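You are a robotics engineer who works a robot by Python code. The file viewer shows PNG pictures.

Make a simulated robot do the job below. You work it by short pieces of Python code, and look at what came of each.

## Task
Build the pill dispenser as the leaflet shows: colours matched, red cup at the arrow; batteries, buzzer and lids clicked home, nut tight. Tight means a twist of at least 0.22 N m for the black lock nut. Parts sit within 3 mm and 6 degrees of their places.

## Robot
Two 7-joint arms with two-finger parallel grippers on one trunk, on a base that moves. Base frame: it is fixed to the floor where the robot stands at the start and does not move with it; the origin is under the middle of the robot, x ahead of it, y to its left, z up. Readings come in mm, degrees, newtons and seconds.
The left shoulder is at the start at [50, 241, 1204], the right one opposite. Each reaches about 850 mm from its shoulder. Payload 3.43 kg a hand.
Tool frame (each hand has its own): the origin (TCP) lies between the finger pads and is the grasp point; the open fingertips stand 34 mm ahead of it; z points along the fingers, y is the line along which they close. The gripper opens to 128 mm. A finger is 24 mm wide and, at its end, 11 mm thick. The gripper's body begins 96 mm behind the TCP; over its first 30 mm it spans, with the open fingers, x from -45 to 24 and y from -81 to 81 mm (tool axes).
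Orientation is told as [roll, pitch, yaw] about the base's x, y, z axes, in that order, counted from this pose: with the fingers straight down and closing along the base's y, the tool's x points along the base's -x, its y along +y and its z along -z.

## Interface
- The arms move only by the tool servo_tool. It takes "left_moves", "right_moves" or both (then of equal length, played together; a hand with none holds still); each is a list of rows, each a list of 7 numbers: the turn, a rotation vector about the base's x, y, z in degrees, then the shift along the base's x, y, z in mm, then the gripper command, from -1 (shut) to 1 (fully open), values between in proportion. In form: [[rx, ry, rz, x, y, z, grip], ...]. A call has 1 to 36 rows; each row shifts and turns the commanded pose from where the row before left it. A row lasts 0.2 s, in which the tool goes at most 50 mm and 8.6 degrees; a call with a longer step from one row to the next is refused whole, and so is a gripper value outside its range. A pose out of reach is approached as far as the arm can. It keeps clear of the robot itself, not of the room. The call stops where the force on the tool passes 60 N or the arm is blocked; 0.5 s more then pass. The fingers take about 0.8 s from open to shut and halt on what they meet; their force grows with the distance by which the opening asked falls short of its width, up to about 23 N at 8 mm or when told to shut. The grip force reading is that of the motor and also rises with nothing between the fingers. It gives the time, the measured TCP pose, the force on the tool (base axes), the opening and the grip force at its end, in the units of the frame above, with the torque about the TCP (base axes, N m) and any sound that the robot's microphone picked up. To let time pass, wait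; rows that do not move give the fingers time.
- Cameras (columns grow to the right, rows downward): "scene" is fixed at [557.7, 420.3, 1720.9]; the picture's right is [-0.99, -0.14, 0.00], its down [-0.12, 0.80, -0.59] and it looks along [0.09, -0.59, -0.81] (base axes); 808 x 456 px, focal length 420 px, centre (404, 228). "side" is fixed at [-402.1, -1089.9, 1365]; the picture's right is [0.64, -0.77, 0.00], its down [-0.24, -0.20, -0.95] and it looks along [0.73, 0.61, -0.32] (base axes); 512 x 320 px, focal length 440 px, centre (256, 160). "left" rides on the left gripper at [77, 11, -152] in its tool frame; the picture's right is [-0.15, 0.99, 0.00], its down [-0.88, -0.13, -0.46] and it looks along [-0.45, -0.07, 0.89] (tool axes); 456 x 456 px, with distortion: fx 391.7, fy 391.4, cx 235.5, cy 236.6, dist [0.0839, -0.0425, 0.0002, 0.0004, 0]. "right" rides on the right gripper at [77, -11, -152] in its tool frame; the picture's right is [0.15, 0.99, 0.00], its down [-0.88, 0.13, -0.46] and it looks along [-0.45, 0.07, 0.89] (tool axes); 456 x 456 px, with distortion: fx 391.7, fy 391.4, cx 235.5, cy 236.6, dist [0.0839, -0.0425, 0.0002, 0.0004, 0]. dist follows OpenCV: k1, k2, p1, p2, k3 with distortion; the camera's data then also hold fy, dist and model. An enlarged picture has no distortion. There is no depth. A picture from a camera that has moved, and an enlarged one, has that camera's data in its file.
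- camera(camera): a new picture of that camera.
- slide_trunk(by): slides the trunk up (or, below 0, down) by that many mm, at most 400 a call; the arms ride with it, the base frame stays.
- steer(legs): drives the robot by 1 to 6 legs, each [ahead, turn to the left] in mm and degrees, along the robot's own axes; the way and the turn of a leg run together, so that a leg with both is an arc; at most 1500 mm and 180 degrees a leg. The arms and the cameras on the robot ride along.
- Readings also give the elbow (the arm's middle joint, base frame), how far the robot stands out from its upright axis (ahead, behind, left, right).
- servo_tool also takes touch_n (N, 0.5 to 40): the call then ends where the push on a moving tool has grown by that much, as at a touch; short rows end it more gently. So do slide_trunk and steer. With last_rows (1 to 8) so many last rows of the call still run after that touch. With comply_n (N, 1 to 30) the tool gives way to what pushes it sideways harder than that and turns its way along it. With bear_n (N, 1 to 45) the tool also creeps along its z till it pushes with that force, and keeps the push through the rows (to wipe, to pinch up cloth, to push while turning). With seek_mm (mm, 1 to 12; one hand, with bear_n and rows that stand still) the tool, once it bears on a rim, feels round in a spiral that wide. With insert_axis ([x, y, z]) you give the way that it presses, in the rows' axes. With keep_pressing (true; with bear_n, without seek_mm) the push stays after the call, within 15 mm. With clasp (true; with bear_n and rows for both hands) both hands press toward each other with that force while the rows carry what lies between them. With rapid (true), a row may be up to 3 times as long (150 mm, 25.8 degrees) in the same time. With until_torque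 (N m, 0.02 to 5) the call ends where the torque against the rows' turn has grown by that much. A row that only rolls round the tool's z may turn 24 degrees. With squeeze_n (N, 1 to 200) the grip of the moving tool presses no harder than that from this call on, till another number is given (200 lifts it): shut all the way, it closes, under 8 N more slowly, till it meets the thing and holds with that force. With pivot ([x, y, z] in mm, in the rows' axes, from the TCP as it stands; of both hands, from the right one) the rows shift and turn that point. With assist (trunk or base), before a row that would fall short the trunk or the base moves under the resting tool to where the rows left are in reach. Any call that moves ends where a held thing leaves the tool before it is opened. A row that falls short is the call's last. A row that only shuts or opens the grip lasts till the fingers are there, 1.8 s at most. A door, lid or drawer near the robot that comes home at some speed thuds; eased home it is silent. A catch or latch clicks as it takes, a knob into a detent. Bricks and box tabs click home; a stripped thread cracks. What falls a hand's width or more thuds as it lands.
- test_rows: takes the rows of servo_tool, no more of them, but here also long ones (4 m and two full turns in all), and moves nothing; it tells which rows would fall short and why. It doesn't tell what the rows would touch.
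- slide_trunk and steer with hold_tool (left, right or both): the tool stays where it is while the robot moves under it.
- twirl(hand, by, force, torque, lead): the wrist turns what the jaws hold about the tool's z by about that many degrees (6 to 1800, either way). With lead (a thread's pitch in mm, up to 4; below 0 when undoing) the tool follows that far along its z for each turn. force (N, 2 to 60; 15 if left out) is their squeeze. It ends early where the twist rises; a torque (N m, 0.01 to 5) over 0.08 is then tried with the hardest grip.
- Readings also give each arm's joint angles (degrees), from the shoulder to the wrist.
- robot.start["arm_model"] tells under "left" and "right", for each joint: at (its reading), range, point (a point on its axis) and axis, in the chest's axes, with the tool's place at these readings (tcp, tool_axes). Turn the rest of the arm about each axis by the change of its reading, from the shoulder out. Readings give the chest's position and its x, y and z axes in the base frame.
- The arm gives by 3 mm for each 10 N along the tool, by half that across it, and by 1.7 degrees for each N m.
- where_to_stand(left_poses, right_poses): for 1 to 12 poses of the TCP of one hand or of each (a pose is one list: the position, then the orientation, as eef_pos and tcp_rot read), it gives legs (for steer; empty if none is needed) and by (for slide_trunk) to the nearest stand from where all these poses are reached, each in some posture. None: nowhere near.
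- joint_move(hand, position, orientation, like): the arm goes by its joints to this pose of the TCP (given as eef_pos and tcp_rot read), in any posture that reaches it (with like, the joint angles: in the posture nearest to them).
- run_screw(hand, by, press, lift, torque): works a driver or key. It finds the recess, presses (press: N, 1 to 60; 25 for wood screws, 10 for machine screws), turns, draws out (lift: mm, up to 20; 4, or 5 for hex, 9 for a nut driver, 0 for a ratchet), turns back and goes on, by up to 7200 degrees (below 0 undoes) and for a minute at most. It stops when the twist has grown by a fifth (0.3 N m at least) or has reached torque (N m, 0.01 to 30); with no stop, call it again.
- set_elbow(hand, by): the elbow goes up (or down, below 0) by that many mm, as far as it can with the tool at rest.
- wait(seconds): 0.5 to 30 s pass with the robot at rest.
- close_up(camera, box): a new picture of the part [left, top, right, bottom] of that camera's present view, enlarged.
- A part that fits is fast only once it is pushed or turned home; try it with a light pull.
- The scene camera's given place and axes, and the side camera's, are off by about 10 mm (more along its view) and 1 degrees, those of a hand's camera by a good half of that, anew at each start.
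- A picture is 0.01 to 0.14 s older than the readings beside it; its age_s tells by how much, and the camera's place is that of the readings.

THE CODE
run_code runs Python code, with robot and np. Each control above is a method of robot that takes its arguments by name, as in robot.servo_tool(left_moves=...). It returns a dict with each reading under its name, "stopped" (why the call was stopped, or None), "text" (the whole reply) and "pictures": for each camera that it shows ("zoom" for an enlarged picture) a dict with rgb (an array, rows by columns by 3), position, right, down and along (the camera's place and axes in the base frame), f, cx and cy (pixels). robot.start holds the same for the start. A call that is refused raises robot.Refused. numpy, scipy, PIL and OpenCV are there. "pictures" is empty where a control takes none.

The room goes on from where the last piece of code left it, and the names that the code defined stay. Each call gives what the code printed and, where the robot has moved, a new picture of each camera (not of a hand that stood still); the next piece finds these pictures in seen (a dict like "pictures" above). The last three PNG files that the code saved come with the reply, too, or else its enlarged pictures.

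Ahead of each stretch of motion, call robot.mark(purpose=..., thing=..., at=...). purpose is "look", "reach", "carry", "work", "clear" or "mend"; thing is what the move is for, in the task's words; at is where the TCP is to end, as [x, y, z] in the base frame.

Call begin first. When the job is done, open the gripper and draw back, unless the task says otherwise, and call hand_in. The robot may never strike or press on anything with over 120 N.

Request:
begin()

```text
The code runs in /workdir/runs/start0.
time_s: 0.0
left_eef_pos: [411.2, 157.6, 1107.7]
left_tcp_rot: [0.0, 0.0, 0.0]
left_wrist_force: [-0.4, -0.8, -0.6]
left_torque: [0.0, 0.0, 0.0]
left_grip_width: 128.1
left_finger_force: 0.0
left_joint angles: [103.6, 39.5, -80.6, 106.6, -74.4, 103.9, -110.0]
left_elbow: [293.9, 422.9, 1266.2]
right_eef_pos: [347.7, -135.2, 1178.4]
right_tcp_rot: [0.0, -0.1, 0.0]
right_wrist_force: [-0.3, -0.1, -0.6]
right_torque: [0.0, 0.01, 0.02]
right_grip_width: 128.2
right_finger_force: 0.0
right_joint angles: [106.9, 34.9, -68.2, 110.7, -64.0, 113.1, -96.0]
right_elbow: [302.5, -402.8, 1288.8]
trunk travel left (down, up): [-375.0, 26.0]
robot x, y, heading: [1.5, 1.0, -0.2]
stands out: [457.0, 280.0, 486.0, 470.0]
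chest position: [-0.7, -0.0, 1204.1]
chest axes: [[1.0, 0.0, 0.0], [0.0, 1.0, 0.0], [0.0, 0.0, 1.0]]
at 0 s; pictures: scene, right, left, side
```

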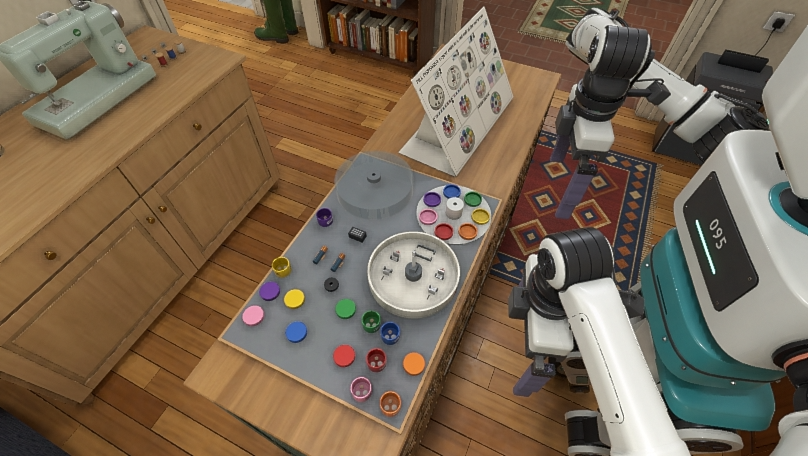

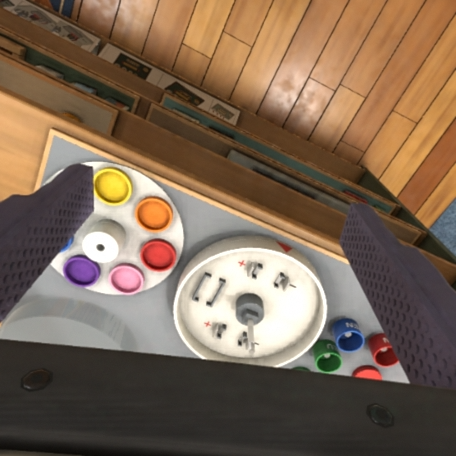

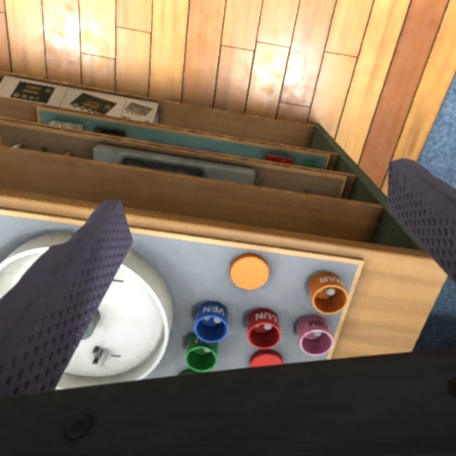

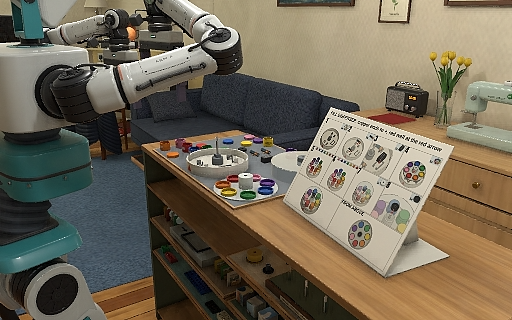

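```python
from PIL import Image
import numpy as np, json
def save(p, name):
    Image.fromarray(p['rgb']).save(name)
r = robot.close_up(camera="side", box=[280,90,460,280])
print(r['text'])
p=r['pictures']['zoom']; print(p['rgb'].shape, {k:v for k,v in p.items() if k!='rgb'})
save(p,'leaf_side.png')
r = robot.close_up(camera="scene", box=[400,0,530,180])
p=r['pictures']['zoom']; print(p['rgb'].shape)
save(p,'leaf_scene.png')
print(robot.start.keys())
print(robot.start['arm_model'])
```

```text
1.68 times; it has an f, cx and cy of its own
(320, 512, 3) {'position': array([ -402.1, -1089.9,  1365. ]), 'right': array([ 0.6436, -0.7654,  0.    ]), 'down': array([-0.2429, -0.2042, -0.9483]), 'along': array([ 0.7258,  0.6103, -0.3174]), 'f': 740.4, 'cx': 80.8, 'cy': 117.9, 'age_s': 0.067}
(456, 808, 3)
dict_keys(['stopped', 'text', 'time_s', 'left_eef_pos', 'left_tcp_rot', 'left_wrist_force', 'left_torque', 'left_grip_width', 'left_finger_force', 'left_joint angles', 'left_elbow', 'right_eef_pos', 'right_tcp_rot', 'right_wrist_force', 'right_torque', 'right_grip_width', 'right_finger_force', 'right_joint angles', 'right_elbow', 'trunk travel left (down, up)', 'robot x, y, heading', 'stands out', 'chest position', 'chest axes', 'pictures', 'arm_model'])
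{'left': {'at': [103.56, 39.54, -80.64, 106.64, -74.39, 103.88, -109.99], 'range': [[-66.0, 170.0], [-23.0, 147.0], [-147.0, 147.0], [2.0, 144.0], [-164.0, 164.0], [-115.0, 115.0], [-172.0, 172.0]], 'point': [[50.0, 176.8, 0.0], [50.0, 241.2, 0.0], [119.7, 300.4, 16.8], [293.8, 423.3, 62.2], [343.5, 343.6, 90.5], [411.6, 157.7, 139.7], [411.6, 157.7, 84.7]], 'axis': [[0.0, -1.0, 0.0], [-0.2345, 0.0, 0.9721], [-0.7497, -0.6366, -0.1809], [0.3321, -0.1255, -0.9349], [-0.3338, 0.9113, -0.2409], [0.939, 0.3439, -0.0004], [0.0, 0.0011, 1.0]], 'slides': [False, False, False, False, False, False, False], 'tcp': [411.6, 157.5, -96.3], 'tool_axes': [[-1.0, -0.0021, 0.0], [-0.0021, 1.0, -0.0011], [0.0, -0.0011, -1.0]]}, 'right': {'at': [106.9, 34.93, -68.18, 110.69, -63.96, 113.08, -95.98], 'range': [[-66.0, 170.0], [-23.0, 147.0], [-147.0, 147.0], [2.0, 144.0], [-164.0, 164.0], [-115.0, 115.0], [-172.0, 172.0]], 'point': [[50.0, -176.7, 0.0], [50.0, -241.1, 0.0], [123.0, -294.4, 22.2], [301.2, -403.4, 84.1], [328.1, -321.0, 129.9], [348.0, -134.4, 210.1], [348.0, -134.4, 155.1]], 'axis': [[0.0, -1.0, 0.0], [0.2907, 0.0, -0.9568], [0.7845, -0.5725, 0.2384], [-0.4735, -0.3047, 0.8264], [0.0976, 0.9143, 0.393], [-0.9944, 0.1059, 0.0006], [-0.0004, 0.0011, -1.0]], 'slides': [False, False, False, False, False, False, False], 'tcp': [347.9, -134.2, -25.9], 'tool_axes': [[-1.0, 0.0017, 0.0004], [0.0017, 1.0, 0.0011], [-0.0004, 0.0011, -1.0]]}}
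at 0 s; pictures: leaf_side.png, leaf_scene.png
```

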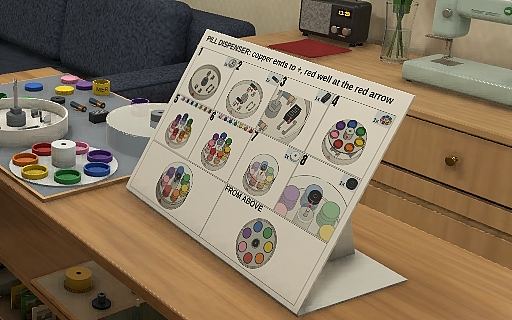

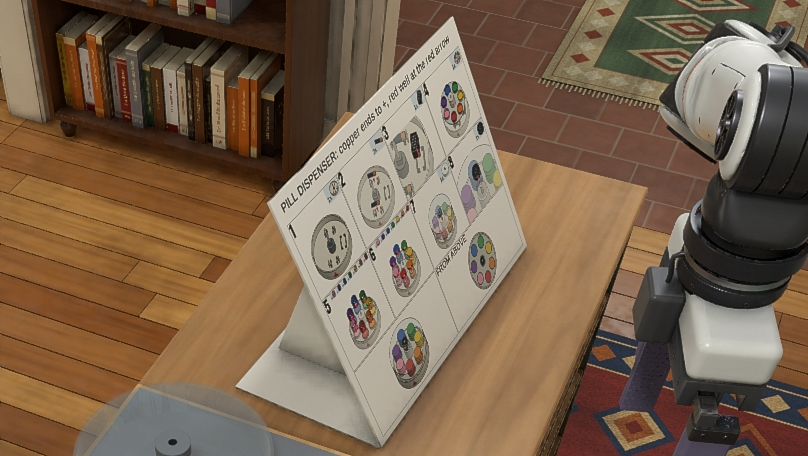

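```python
def zoom(cam, box, name=None, up=1):
    r = robot.close_up(camera=cam, box=[float(b) for b in box])
    p = r['pictures']['zoom']
    if name:
        im=Image.fromarray(p['rgb'])
        if up!=1: im=im.resize((int(im.width*up),int(im.height*up)),Image.LANCZOS)
        im.save(name)
    return p
p=zoom('side',[318,108,398,158],'a.png',2.5)
p=zoom('side',[365,120,445,175],'b.png',2.5)
p=zoom('side',[296,150,376,200],'c.png',2.5)
```

```text
at 0 s; pictures: a.png, b.png, c.png
```

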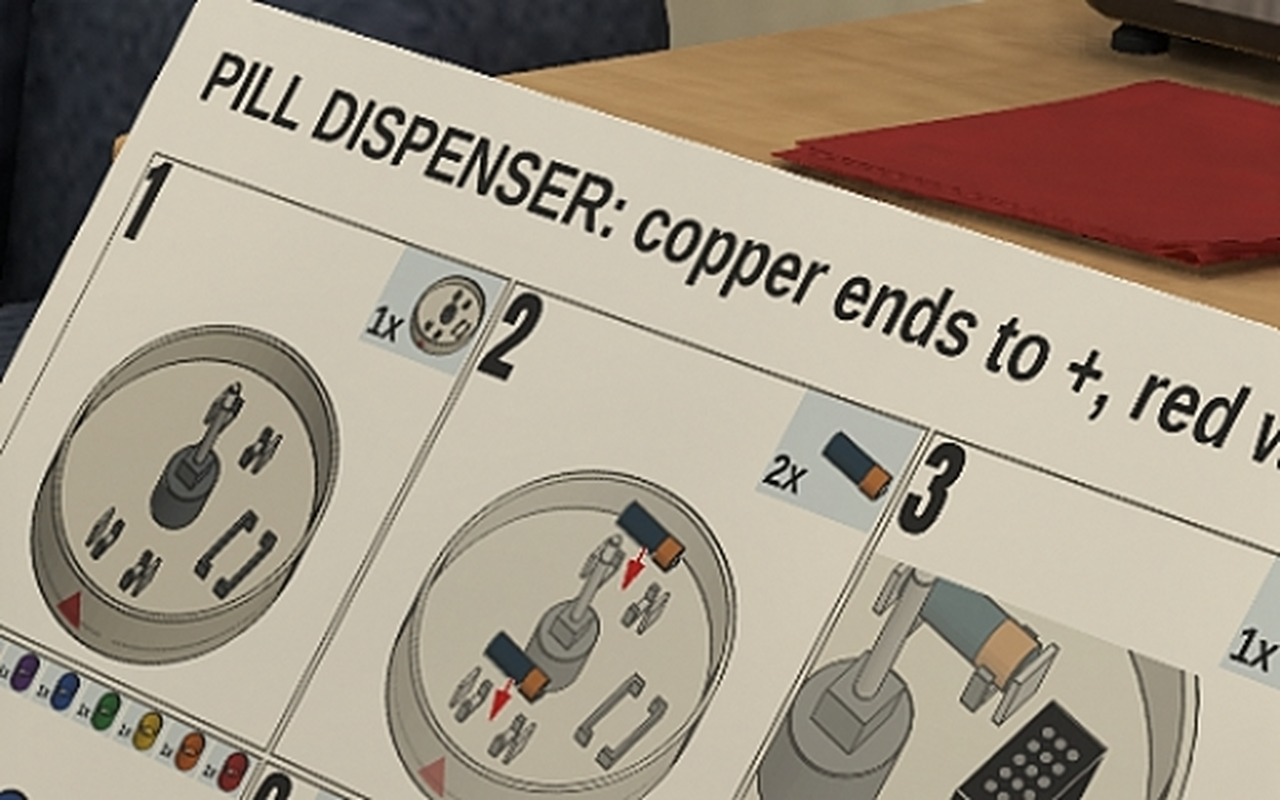

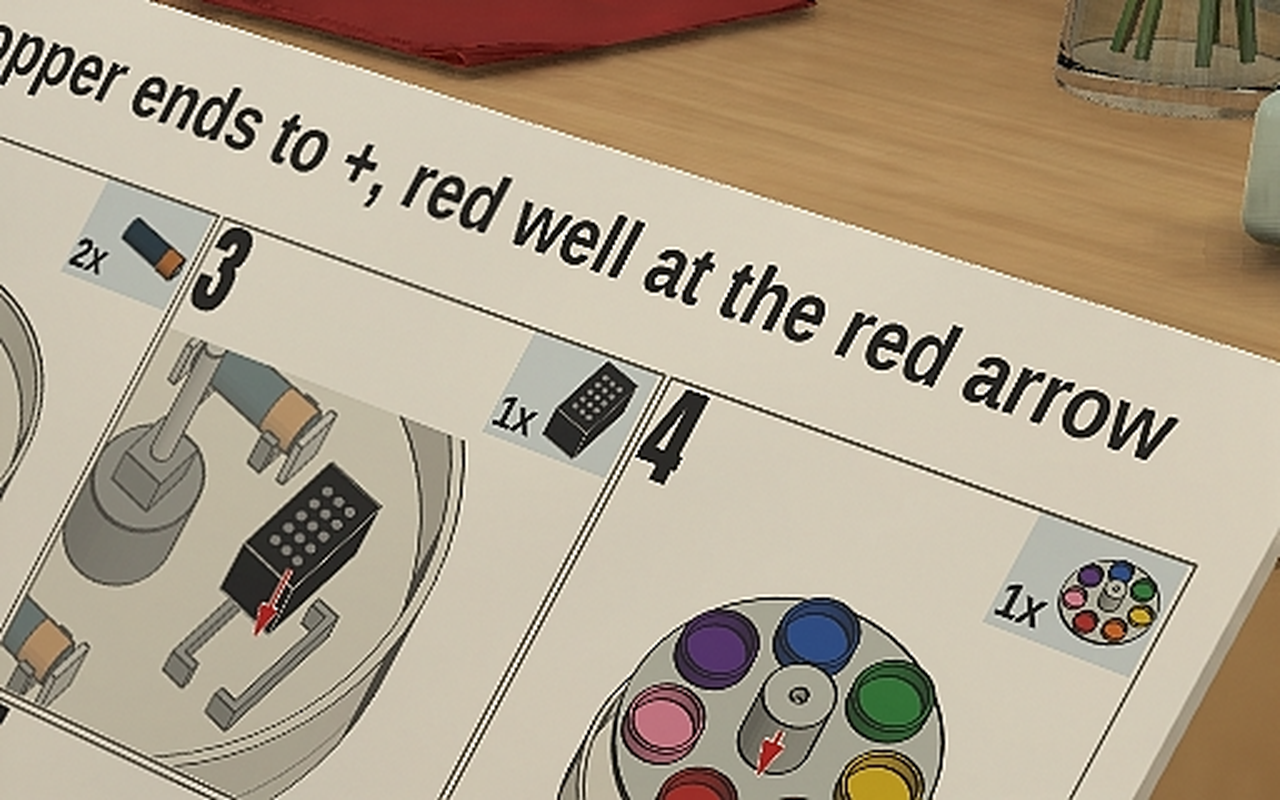

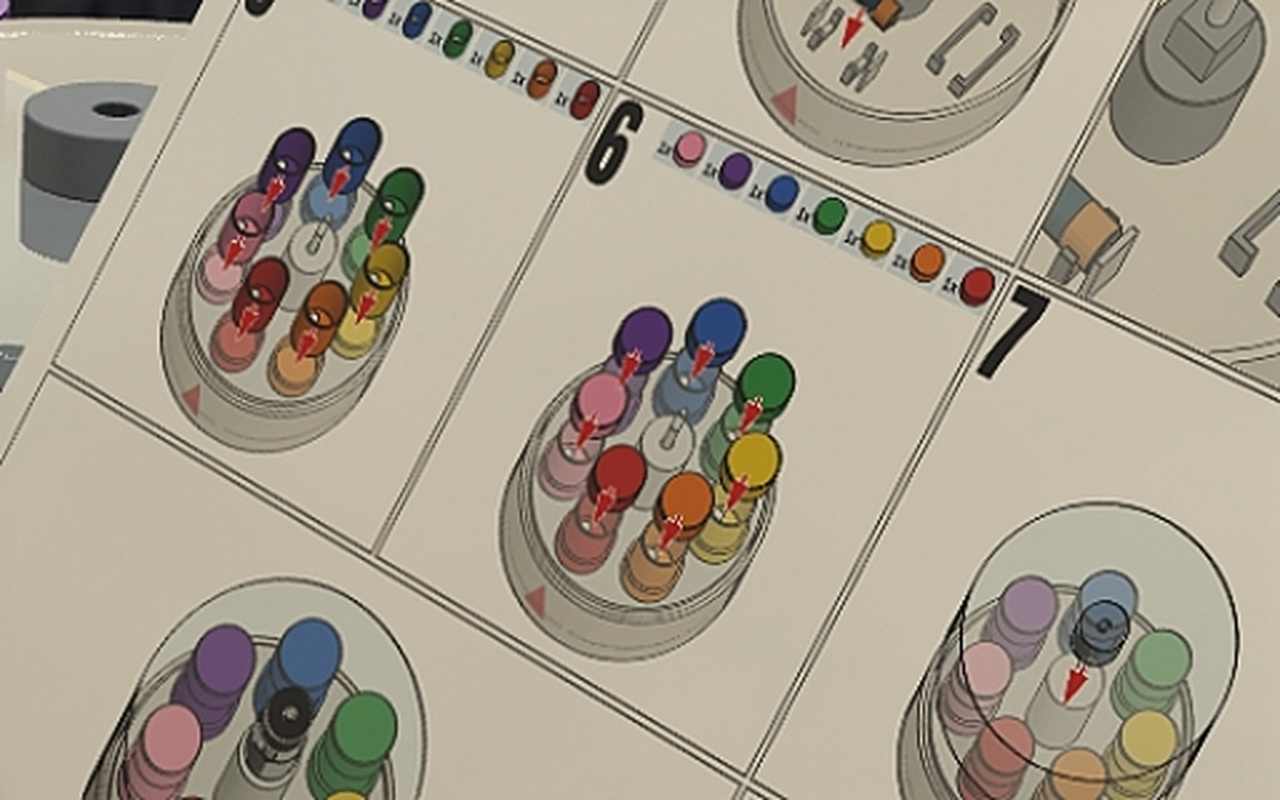

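```python
p=zoom('side',[345,165,425,225],'a.png',2.5)
p=zoom('side',[290,180,390,255],'b.png',2.5)
p=zoom('scene',[410,20,520,100],'c.png',2)
```

```text
at 0 s; pictures: a.png, b.png, c.png
```

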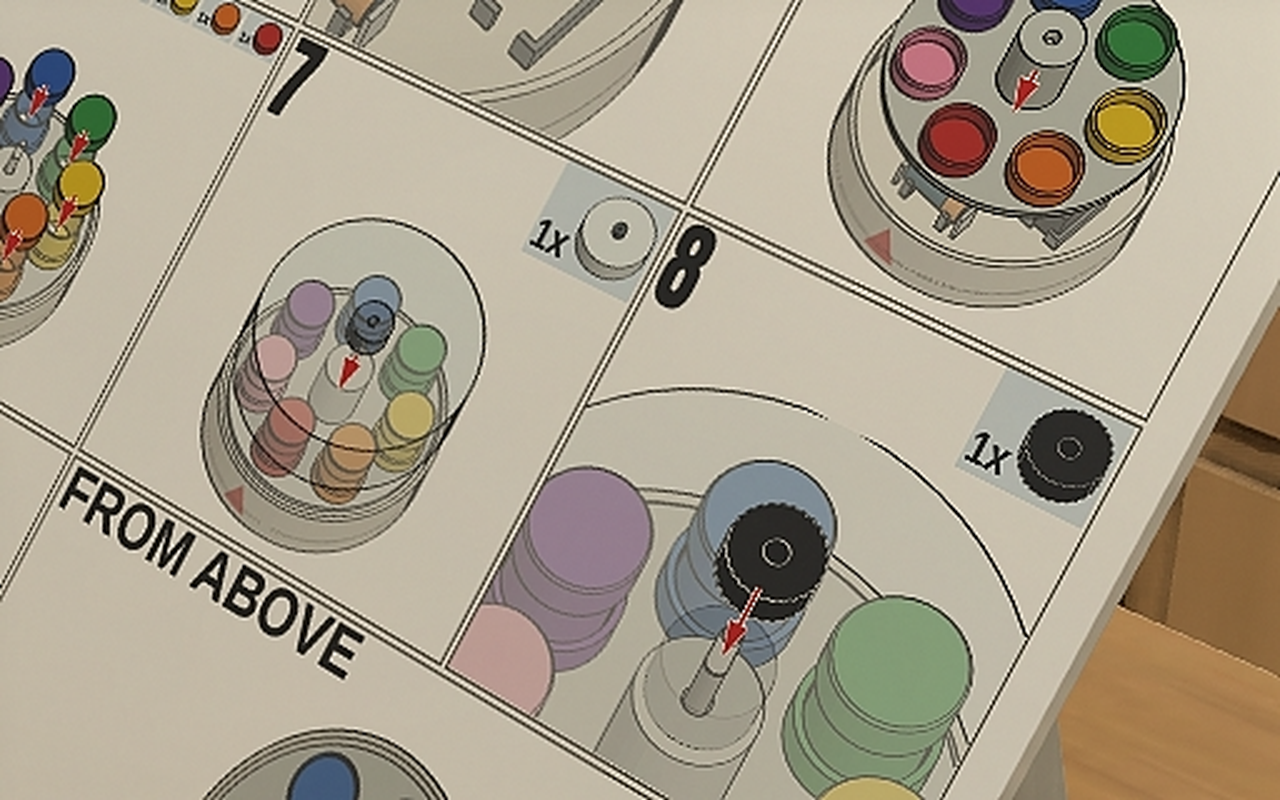

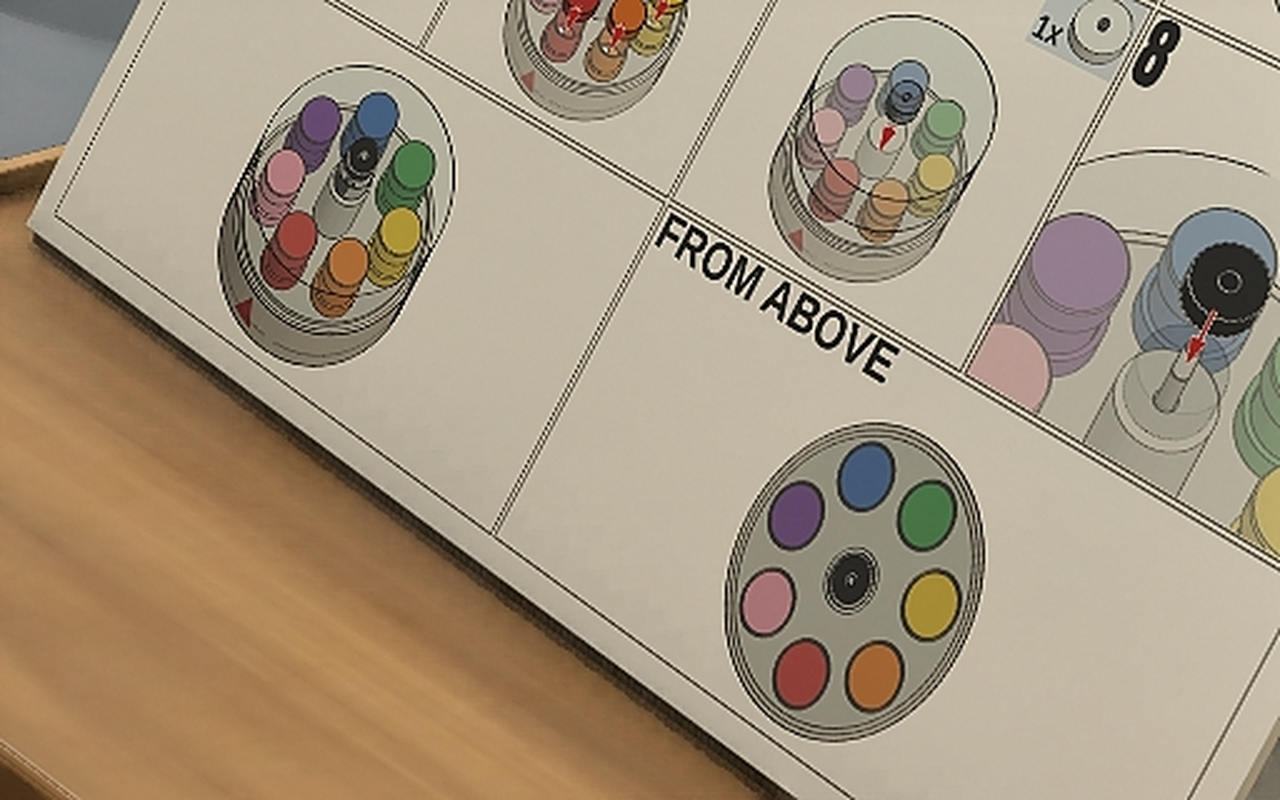

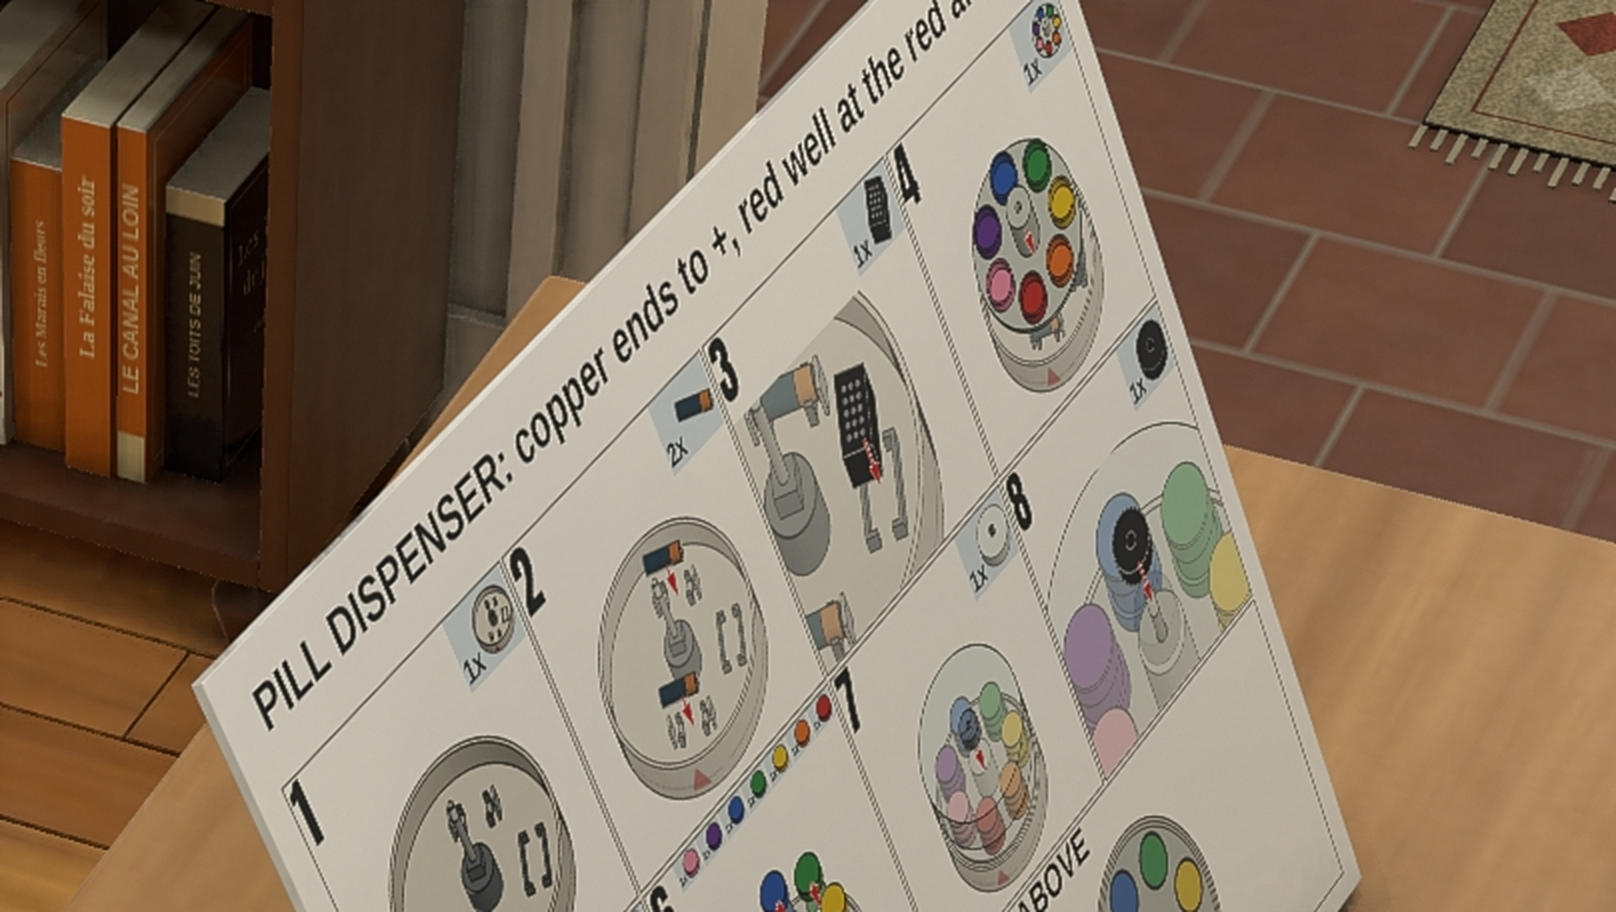

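```python
p=zoom('scene',[200,140,520,440],'a.png',2)
p=zoom('scene',[350,225,480,320],'b.png',2)
p=zoom('scene',[260,195,395,310],'c.png',2)
```

```text
at 0 s; pictures: a.png, b.png, c.png
```

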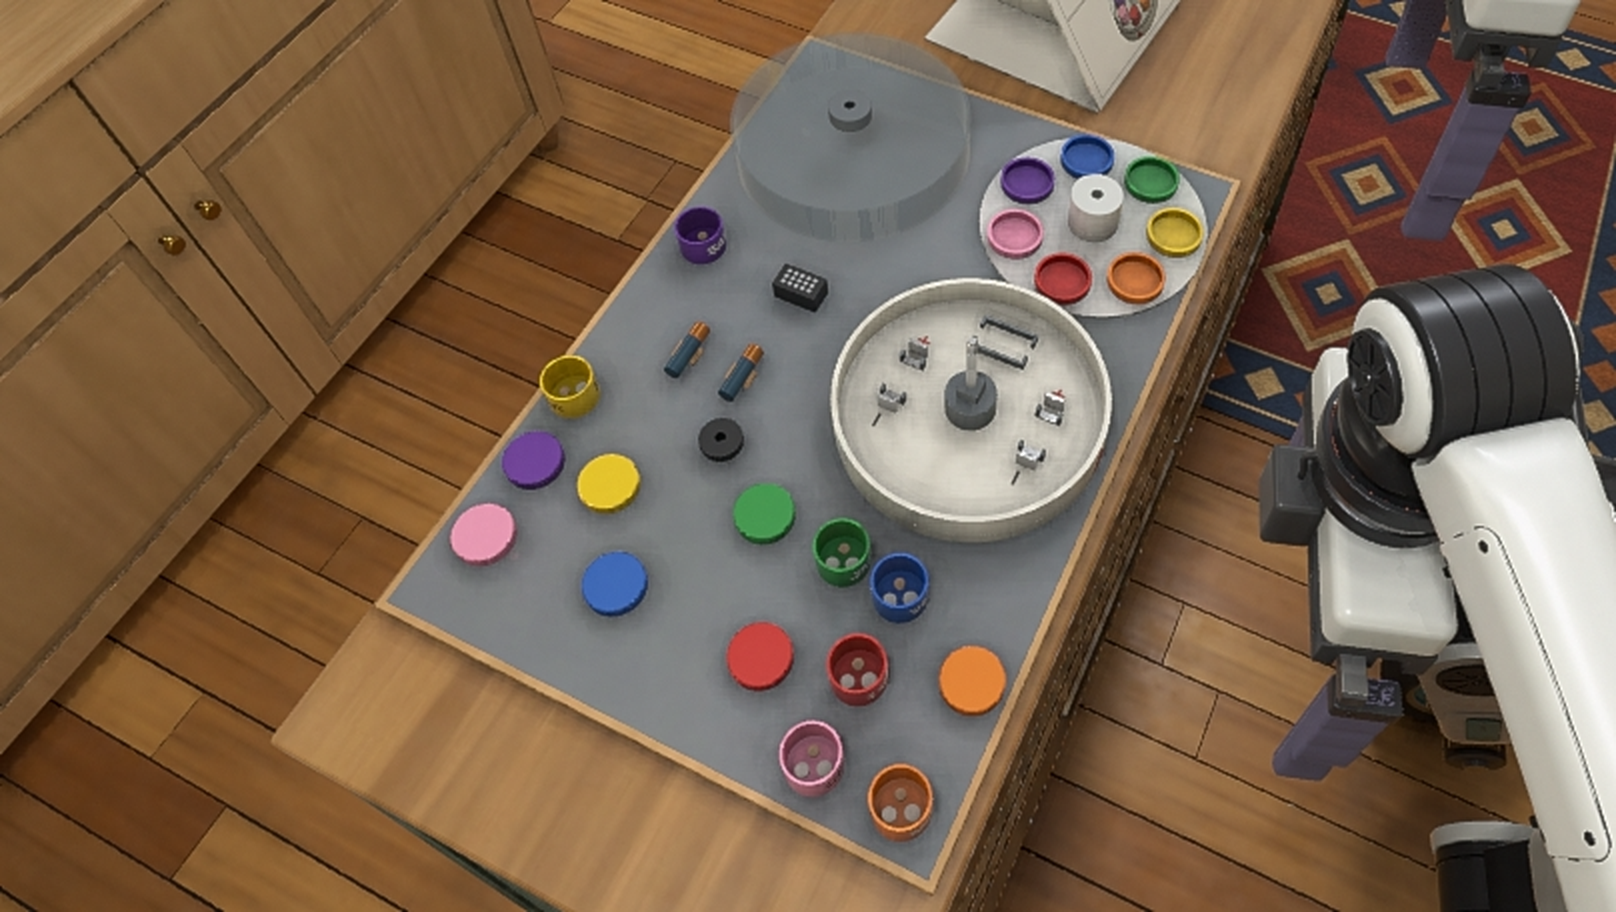

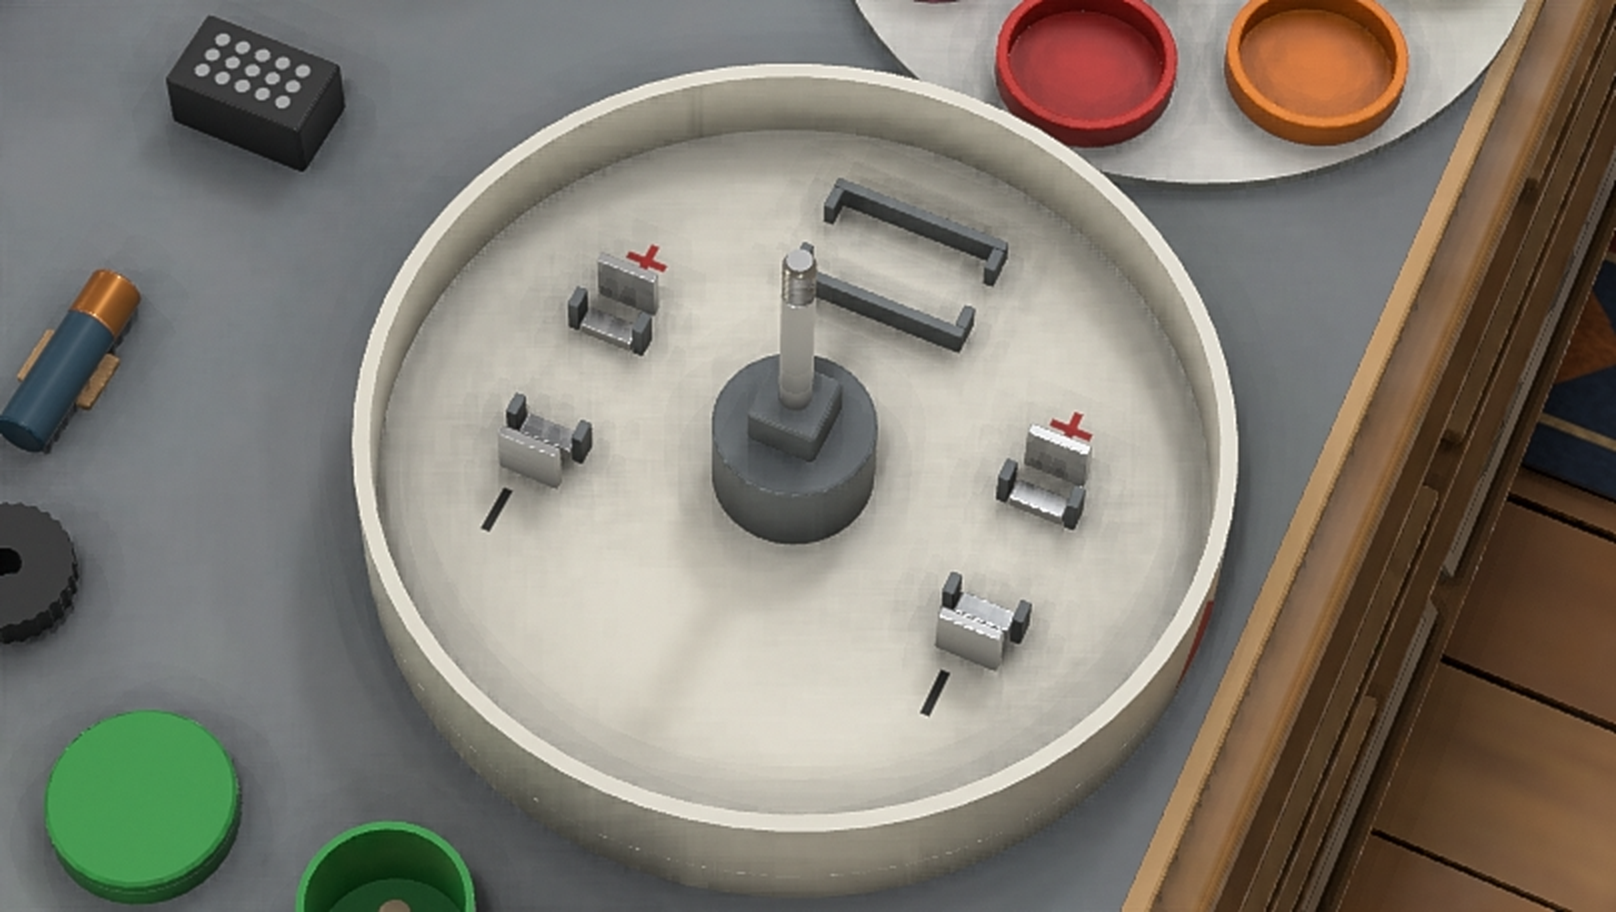

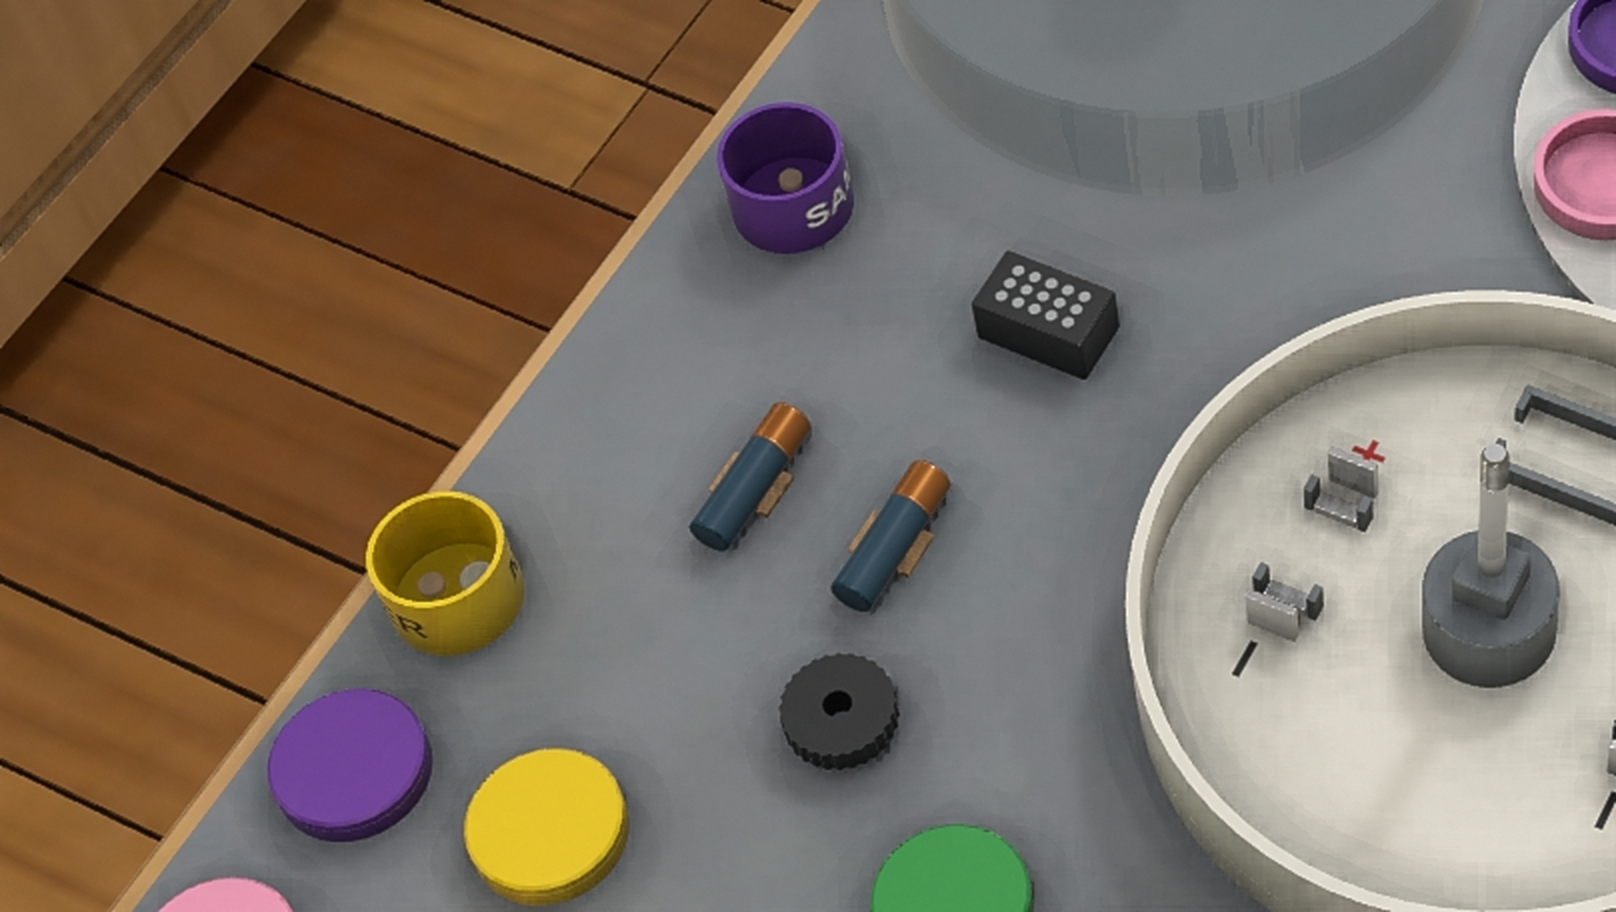

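```python
p=zoom('side',[150,128,310,215],'a.png',3)
p=zoom('right',[165,220,335,390],'b.png',2.5)
p=zoom('left',[170,230,370,400],'c.png',2.5)
```

```text
at 0 s; pictures: a.png, b.png, c.png
```

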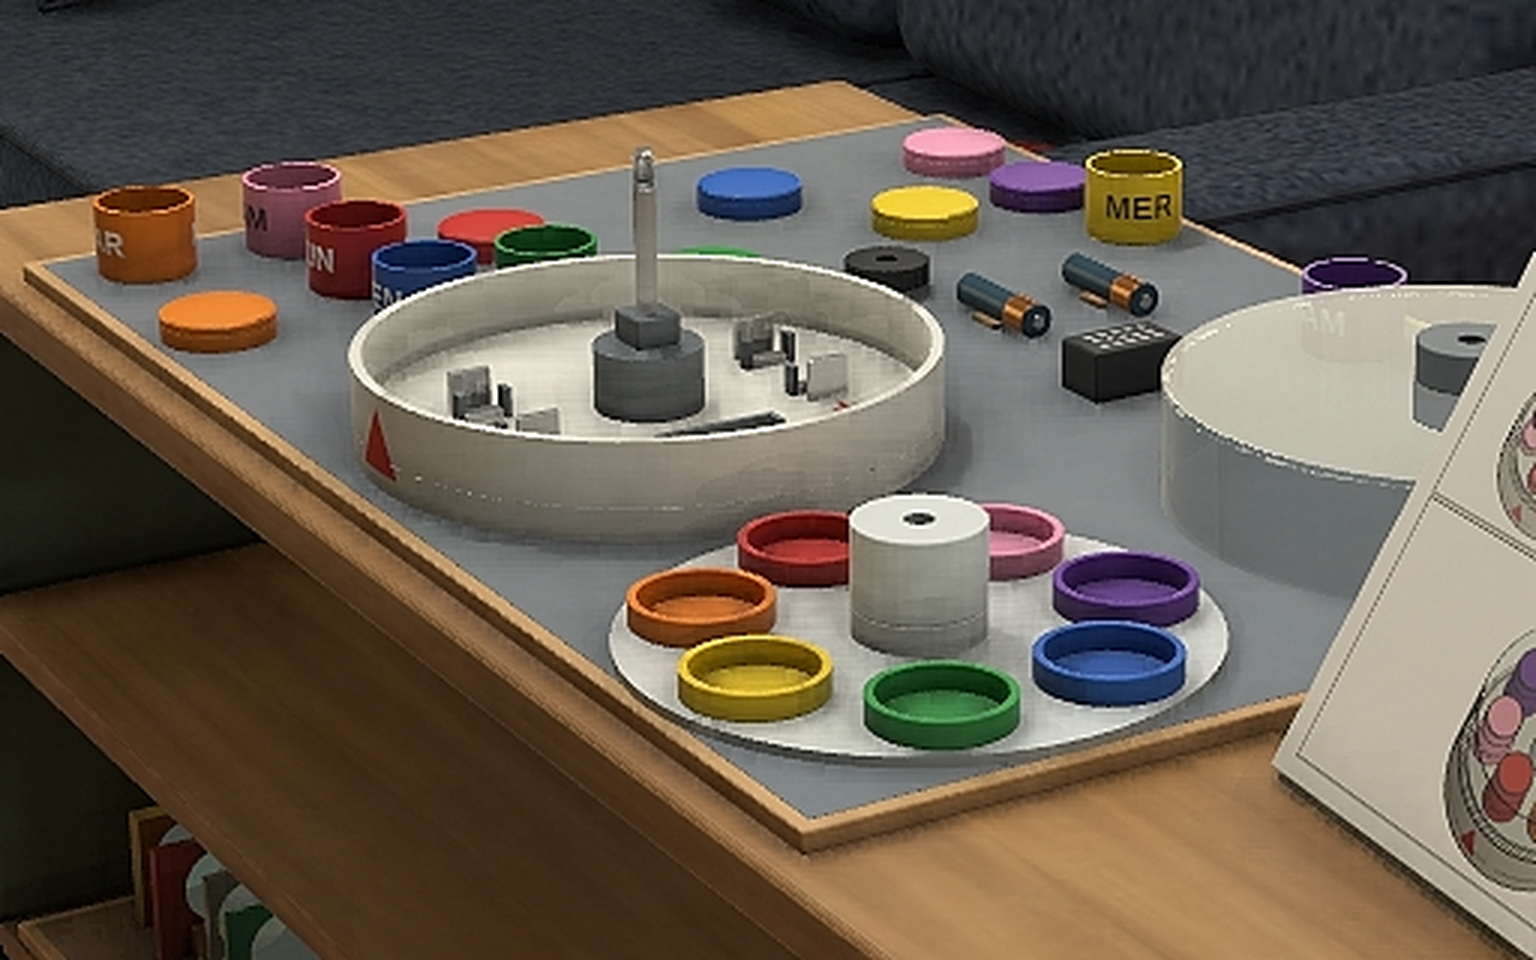

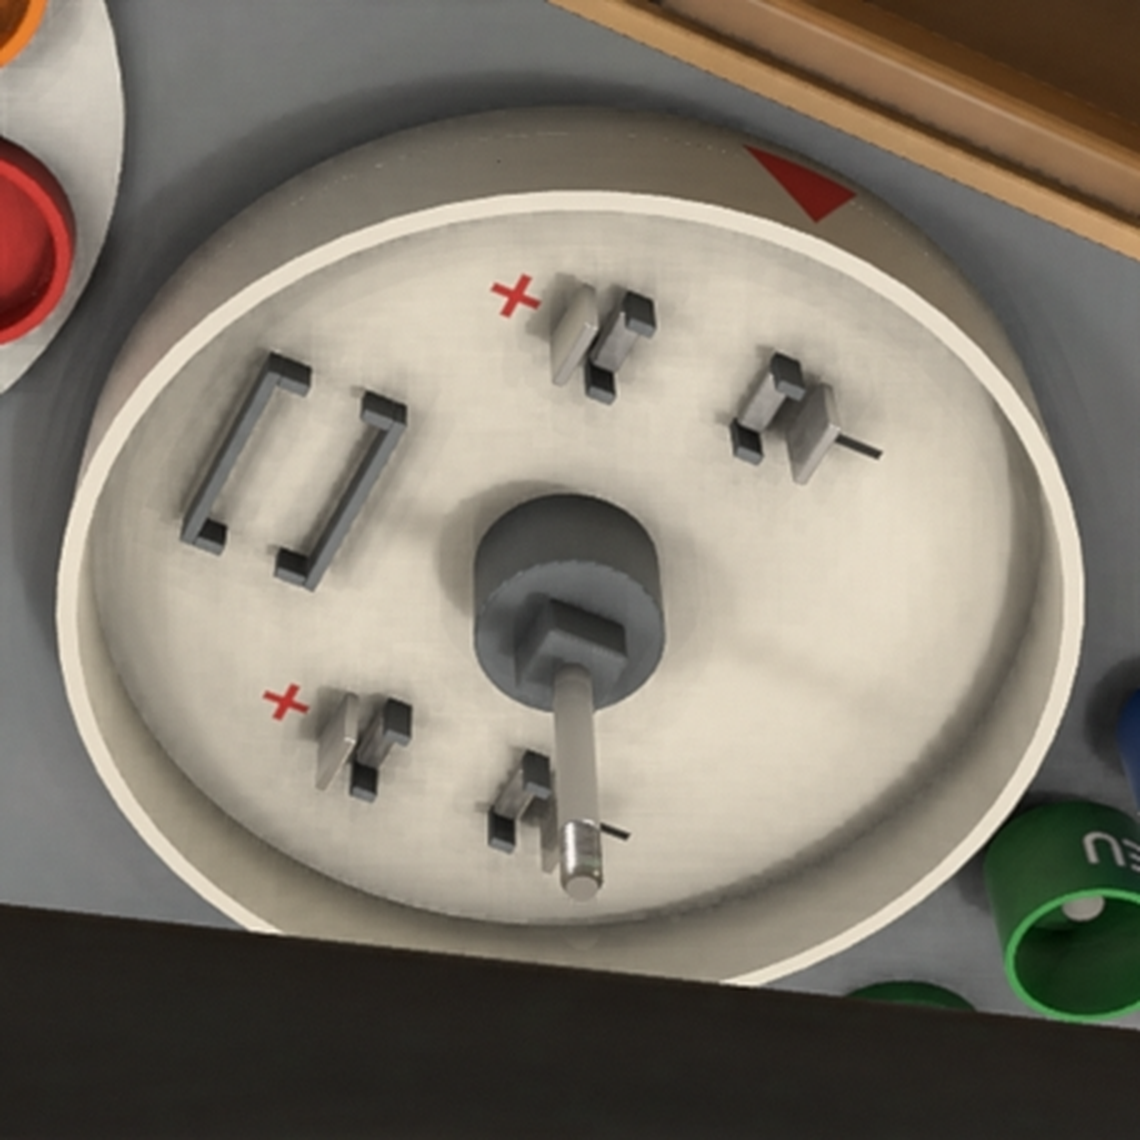

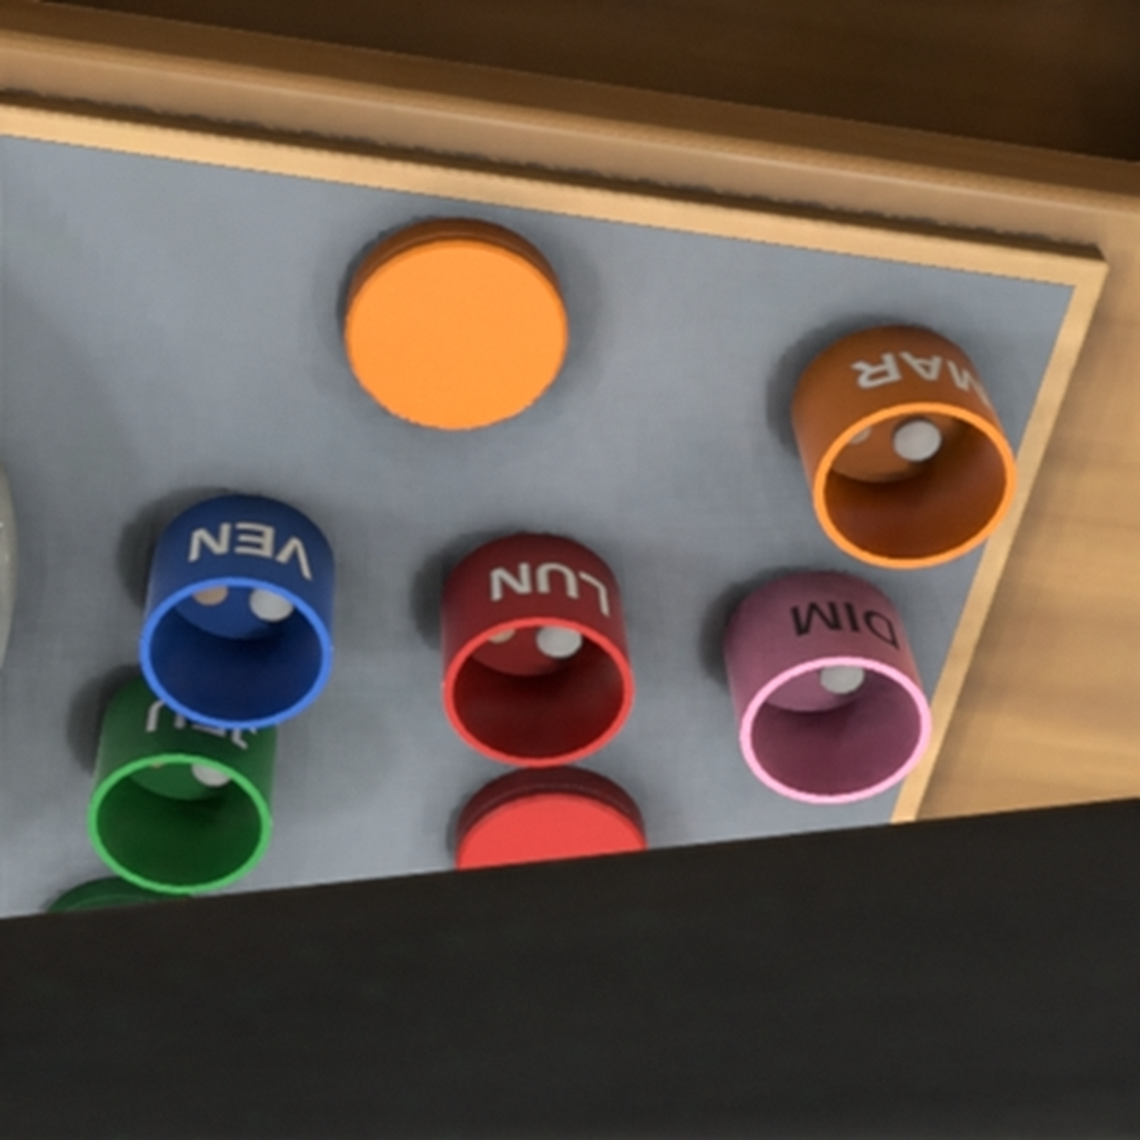

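```python
import cv2
from scipy.spatial.transform import Rotation as Rot
from scipy.optimize import least_squares
SZ={'scene':(808,456),'side':(512,320),'left':(456,456),'right':(456,456)}
for c,p in robot.start['pictures'].items():
    print(c,{k:v for k,v in p.items() if k!='rgb'})
def mosaic(cam, box, k=6.0):
    W,H=SZ[cam]; w,h=W/k,H/k
    x0,y0,x1,y1=box
    nx=max(1,int(np.ceil((x1-x0-w)/(w*0.9)))+1); ny=max(1,int(np.ceil((y1-y0-h)/(h*0.9)))+1)
    tiles=[]
    for yy in (np.linspace(y0,y1-h,ny) if ny>1 else [(y0+y1-h)/2]):
        for xx in (np.linspace(x0,x1-w,nx) if nx>1 else [(x0+x1-w)/2]):
            xx=min(max(xx,0),W-w); yy=min(max(yy,0),H-h)
            tiles.append(zoom(cam,[xx,yy,xx+w,yy+h]))
    return tiles
T=mosaic('scene',[200,140,520,440])
for t in T[:4]: print({k:v for k,v in t.items() if k!='rgb'})
T2=mosaic('right',[20,150,150,280])
for t in T2[:4]: print({k:v for k,v in t.items() if k!='rgb'})
```

```text
scene {'position': array([ 557.7,  420.3, 1720.9]), 'right': array([-0.9895, -0.1445,  0.    ]), 'down': array([-0.1164,  0.7968, -0.593 ]), 'along': array([ 0.0857, -0.5867, -0.8052]), 'f': 420.1, 'cx': 404.0, 'cy': 228.0, 'age_s': 0.071}
right {'position': array([ 269.9, -145. , 1330.7]), 'right': array([-0.1444,  0.9895,  0.0016]), 'down': array([0.8802, 0.1277, 0.4572]), 'along': array([ 0.4521,  0.0674, -0.8894]), 'f': 391.7, 'cx': 235.5, 'cy': 236.6, 'fy': 391.4, 'dist': array([ 0.0839, -0.0425,  0.0002,  0.0004,  0.    ]), 'model': 'radial', 'age_s': 0.021}
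left {'position': array([ 333.7,  168.4, 1257.8]), 'right': array([ 0.1438,  0.9896, -0.0015]), 'down': array([ 0.8815, -0.1274,  0.4548]), 'along': array([ 0.4498, -0.0667, -0.8907]), 'f': 391.7, 'cx': 235.5, 'cy': 236.6, 'fy': 391.4, 'dist': array([ 0.0839, -0.0425,  0.0002,  0.0004,  0.    ]), 'model': 'radial', 'age_s': 0.048}
side {'position': array([ -402.1, -1089.9,  1365. ]), 'right': array([ 0.6436, -0.7654,  0.    ]), 'down': array([-0.2429, -0.2042, -0.9483]), 'along': array([ 0.7258,  0.6103, -0.3174]), 'f': 439.6, 'cx': 256.0, 'cy': 160.0, 'age_s': 0.067}
{'position': array([ 557.7,  420.3, 1720.9]), 'right': array([-0.9895, -0.1445,  0.    ]), 'down': array([-0.1164,  0.7968, -0.593 ]), 'along': array([ 0.0857, -0.5867, -0.8052]), 'f': 2519.8, 'cx': 1223.7, 'cy': 527.9, 'age_s': 0.071}
{'position': array([ 557.7,  420.3, 1720.9]), 'right': array([-0.9895, -0.1445,  0.    ]), 'down': array([-0.1164,  0.7968, -0.593 ]), 'along': array([ 0.0857, -0.5867, -0.8052]), 'f': 2520.4, 'cx': 668.0, 'cy': 528.0, 'age_s': 0.071}
{'position': array([ 557.7,  420.3, 1720.9]), 'right': array([-0.9895, -0.1445,  0.    ]), 'down': array([-0.1164,  0.7968, -0.593 ]), 'along': array([ 0.0857, -0.5867, -0.8052]), 'f': 2519.8, 'cx': 112.2, 'cy': 527.9, 'age_s': 0.071}
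{'position': array([ 557.7,  420.3, 1720.9]), 'right': array([-0.9895, -0.1445,  0.    ]), 'down': array([-0.1164,  0.7968, -0.593 ]), 'along': array([ 0.0857, -0.5867, -0.8052]), 'f': 2519.8, 'cx': 1223.7, 'cy': 192.0, 'age_s': 0.071}
{'position': array([ 269.9, -145. , 1330.7]), 'right': array([-0.1444,  0.9895,  0.0016]), 'down': array([0.8802, 0.1277, 0.4572]), 'along': array([ 0.4521,  0.0674, -0.8894]), 'f': 2375.1, 'cx': 1286.1, 'cy': 519.1, 'age_s': 0.021}
{'position': array([ 269.9, -145. , 1330.7]), 'right': array([-0.1444,  0.9895,  0.0016]), 'down': array([0.8802, 0.1277, 0.4572]), 'along': array([ 0.4521,  0.0674, -0.8894]), 'f': 2364.8, 'cx': 965.6, 'cy': 519.2, 'age_s': 0.021}
{'position': array([ 269.9, -145. , 1330.7]), 'right': array([-0.1444,  0.9895,  0.0016]), 'down': array([0.8802, 0.1277, 0.4572]), 'along': array([ 0.4521,  0.0674, -0.8894]), 'f': 2372.5, 'cx': 1285.9, 'cy': 195.6, 'age_s': 0.021}
{'position': array([ 269.9, -145. , 1330.7]), 'right': array([-0.1444,  0.9895,  0.0016]), 'down': array([0.8802, 0.1277, 0.4572]), 'along': array([ 0.4521,  0.0674, -0.8894]), 'f': 2359.6, 'cx': 964.7, 'cy': 195.5, 'age_s': 0.021}
at 0 s; pictures: 032_zoom.png, 033_zoom.png, 034_zoom.png
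```

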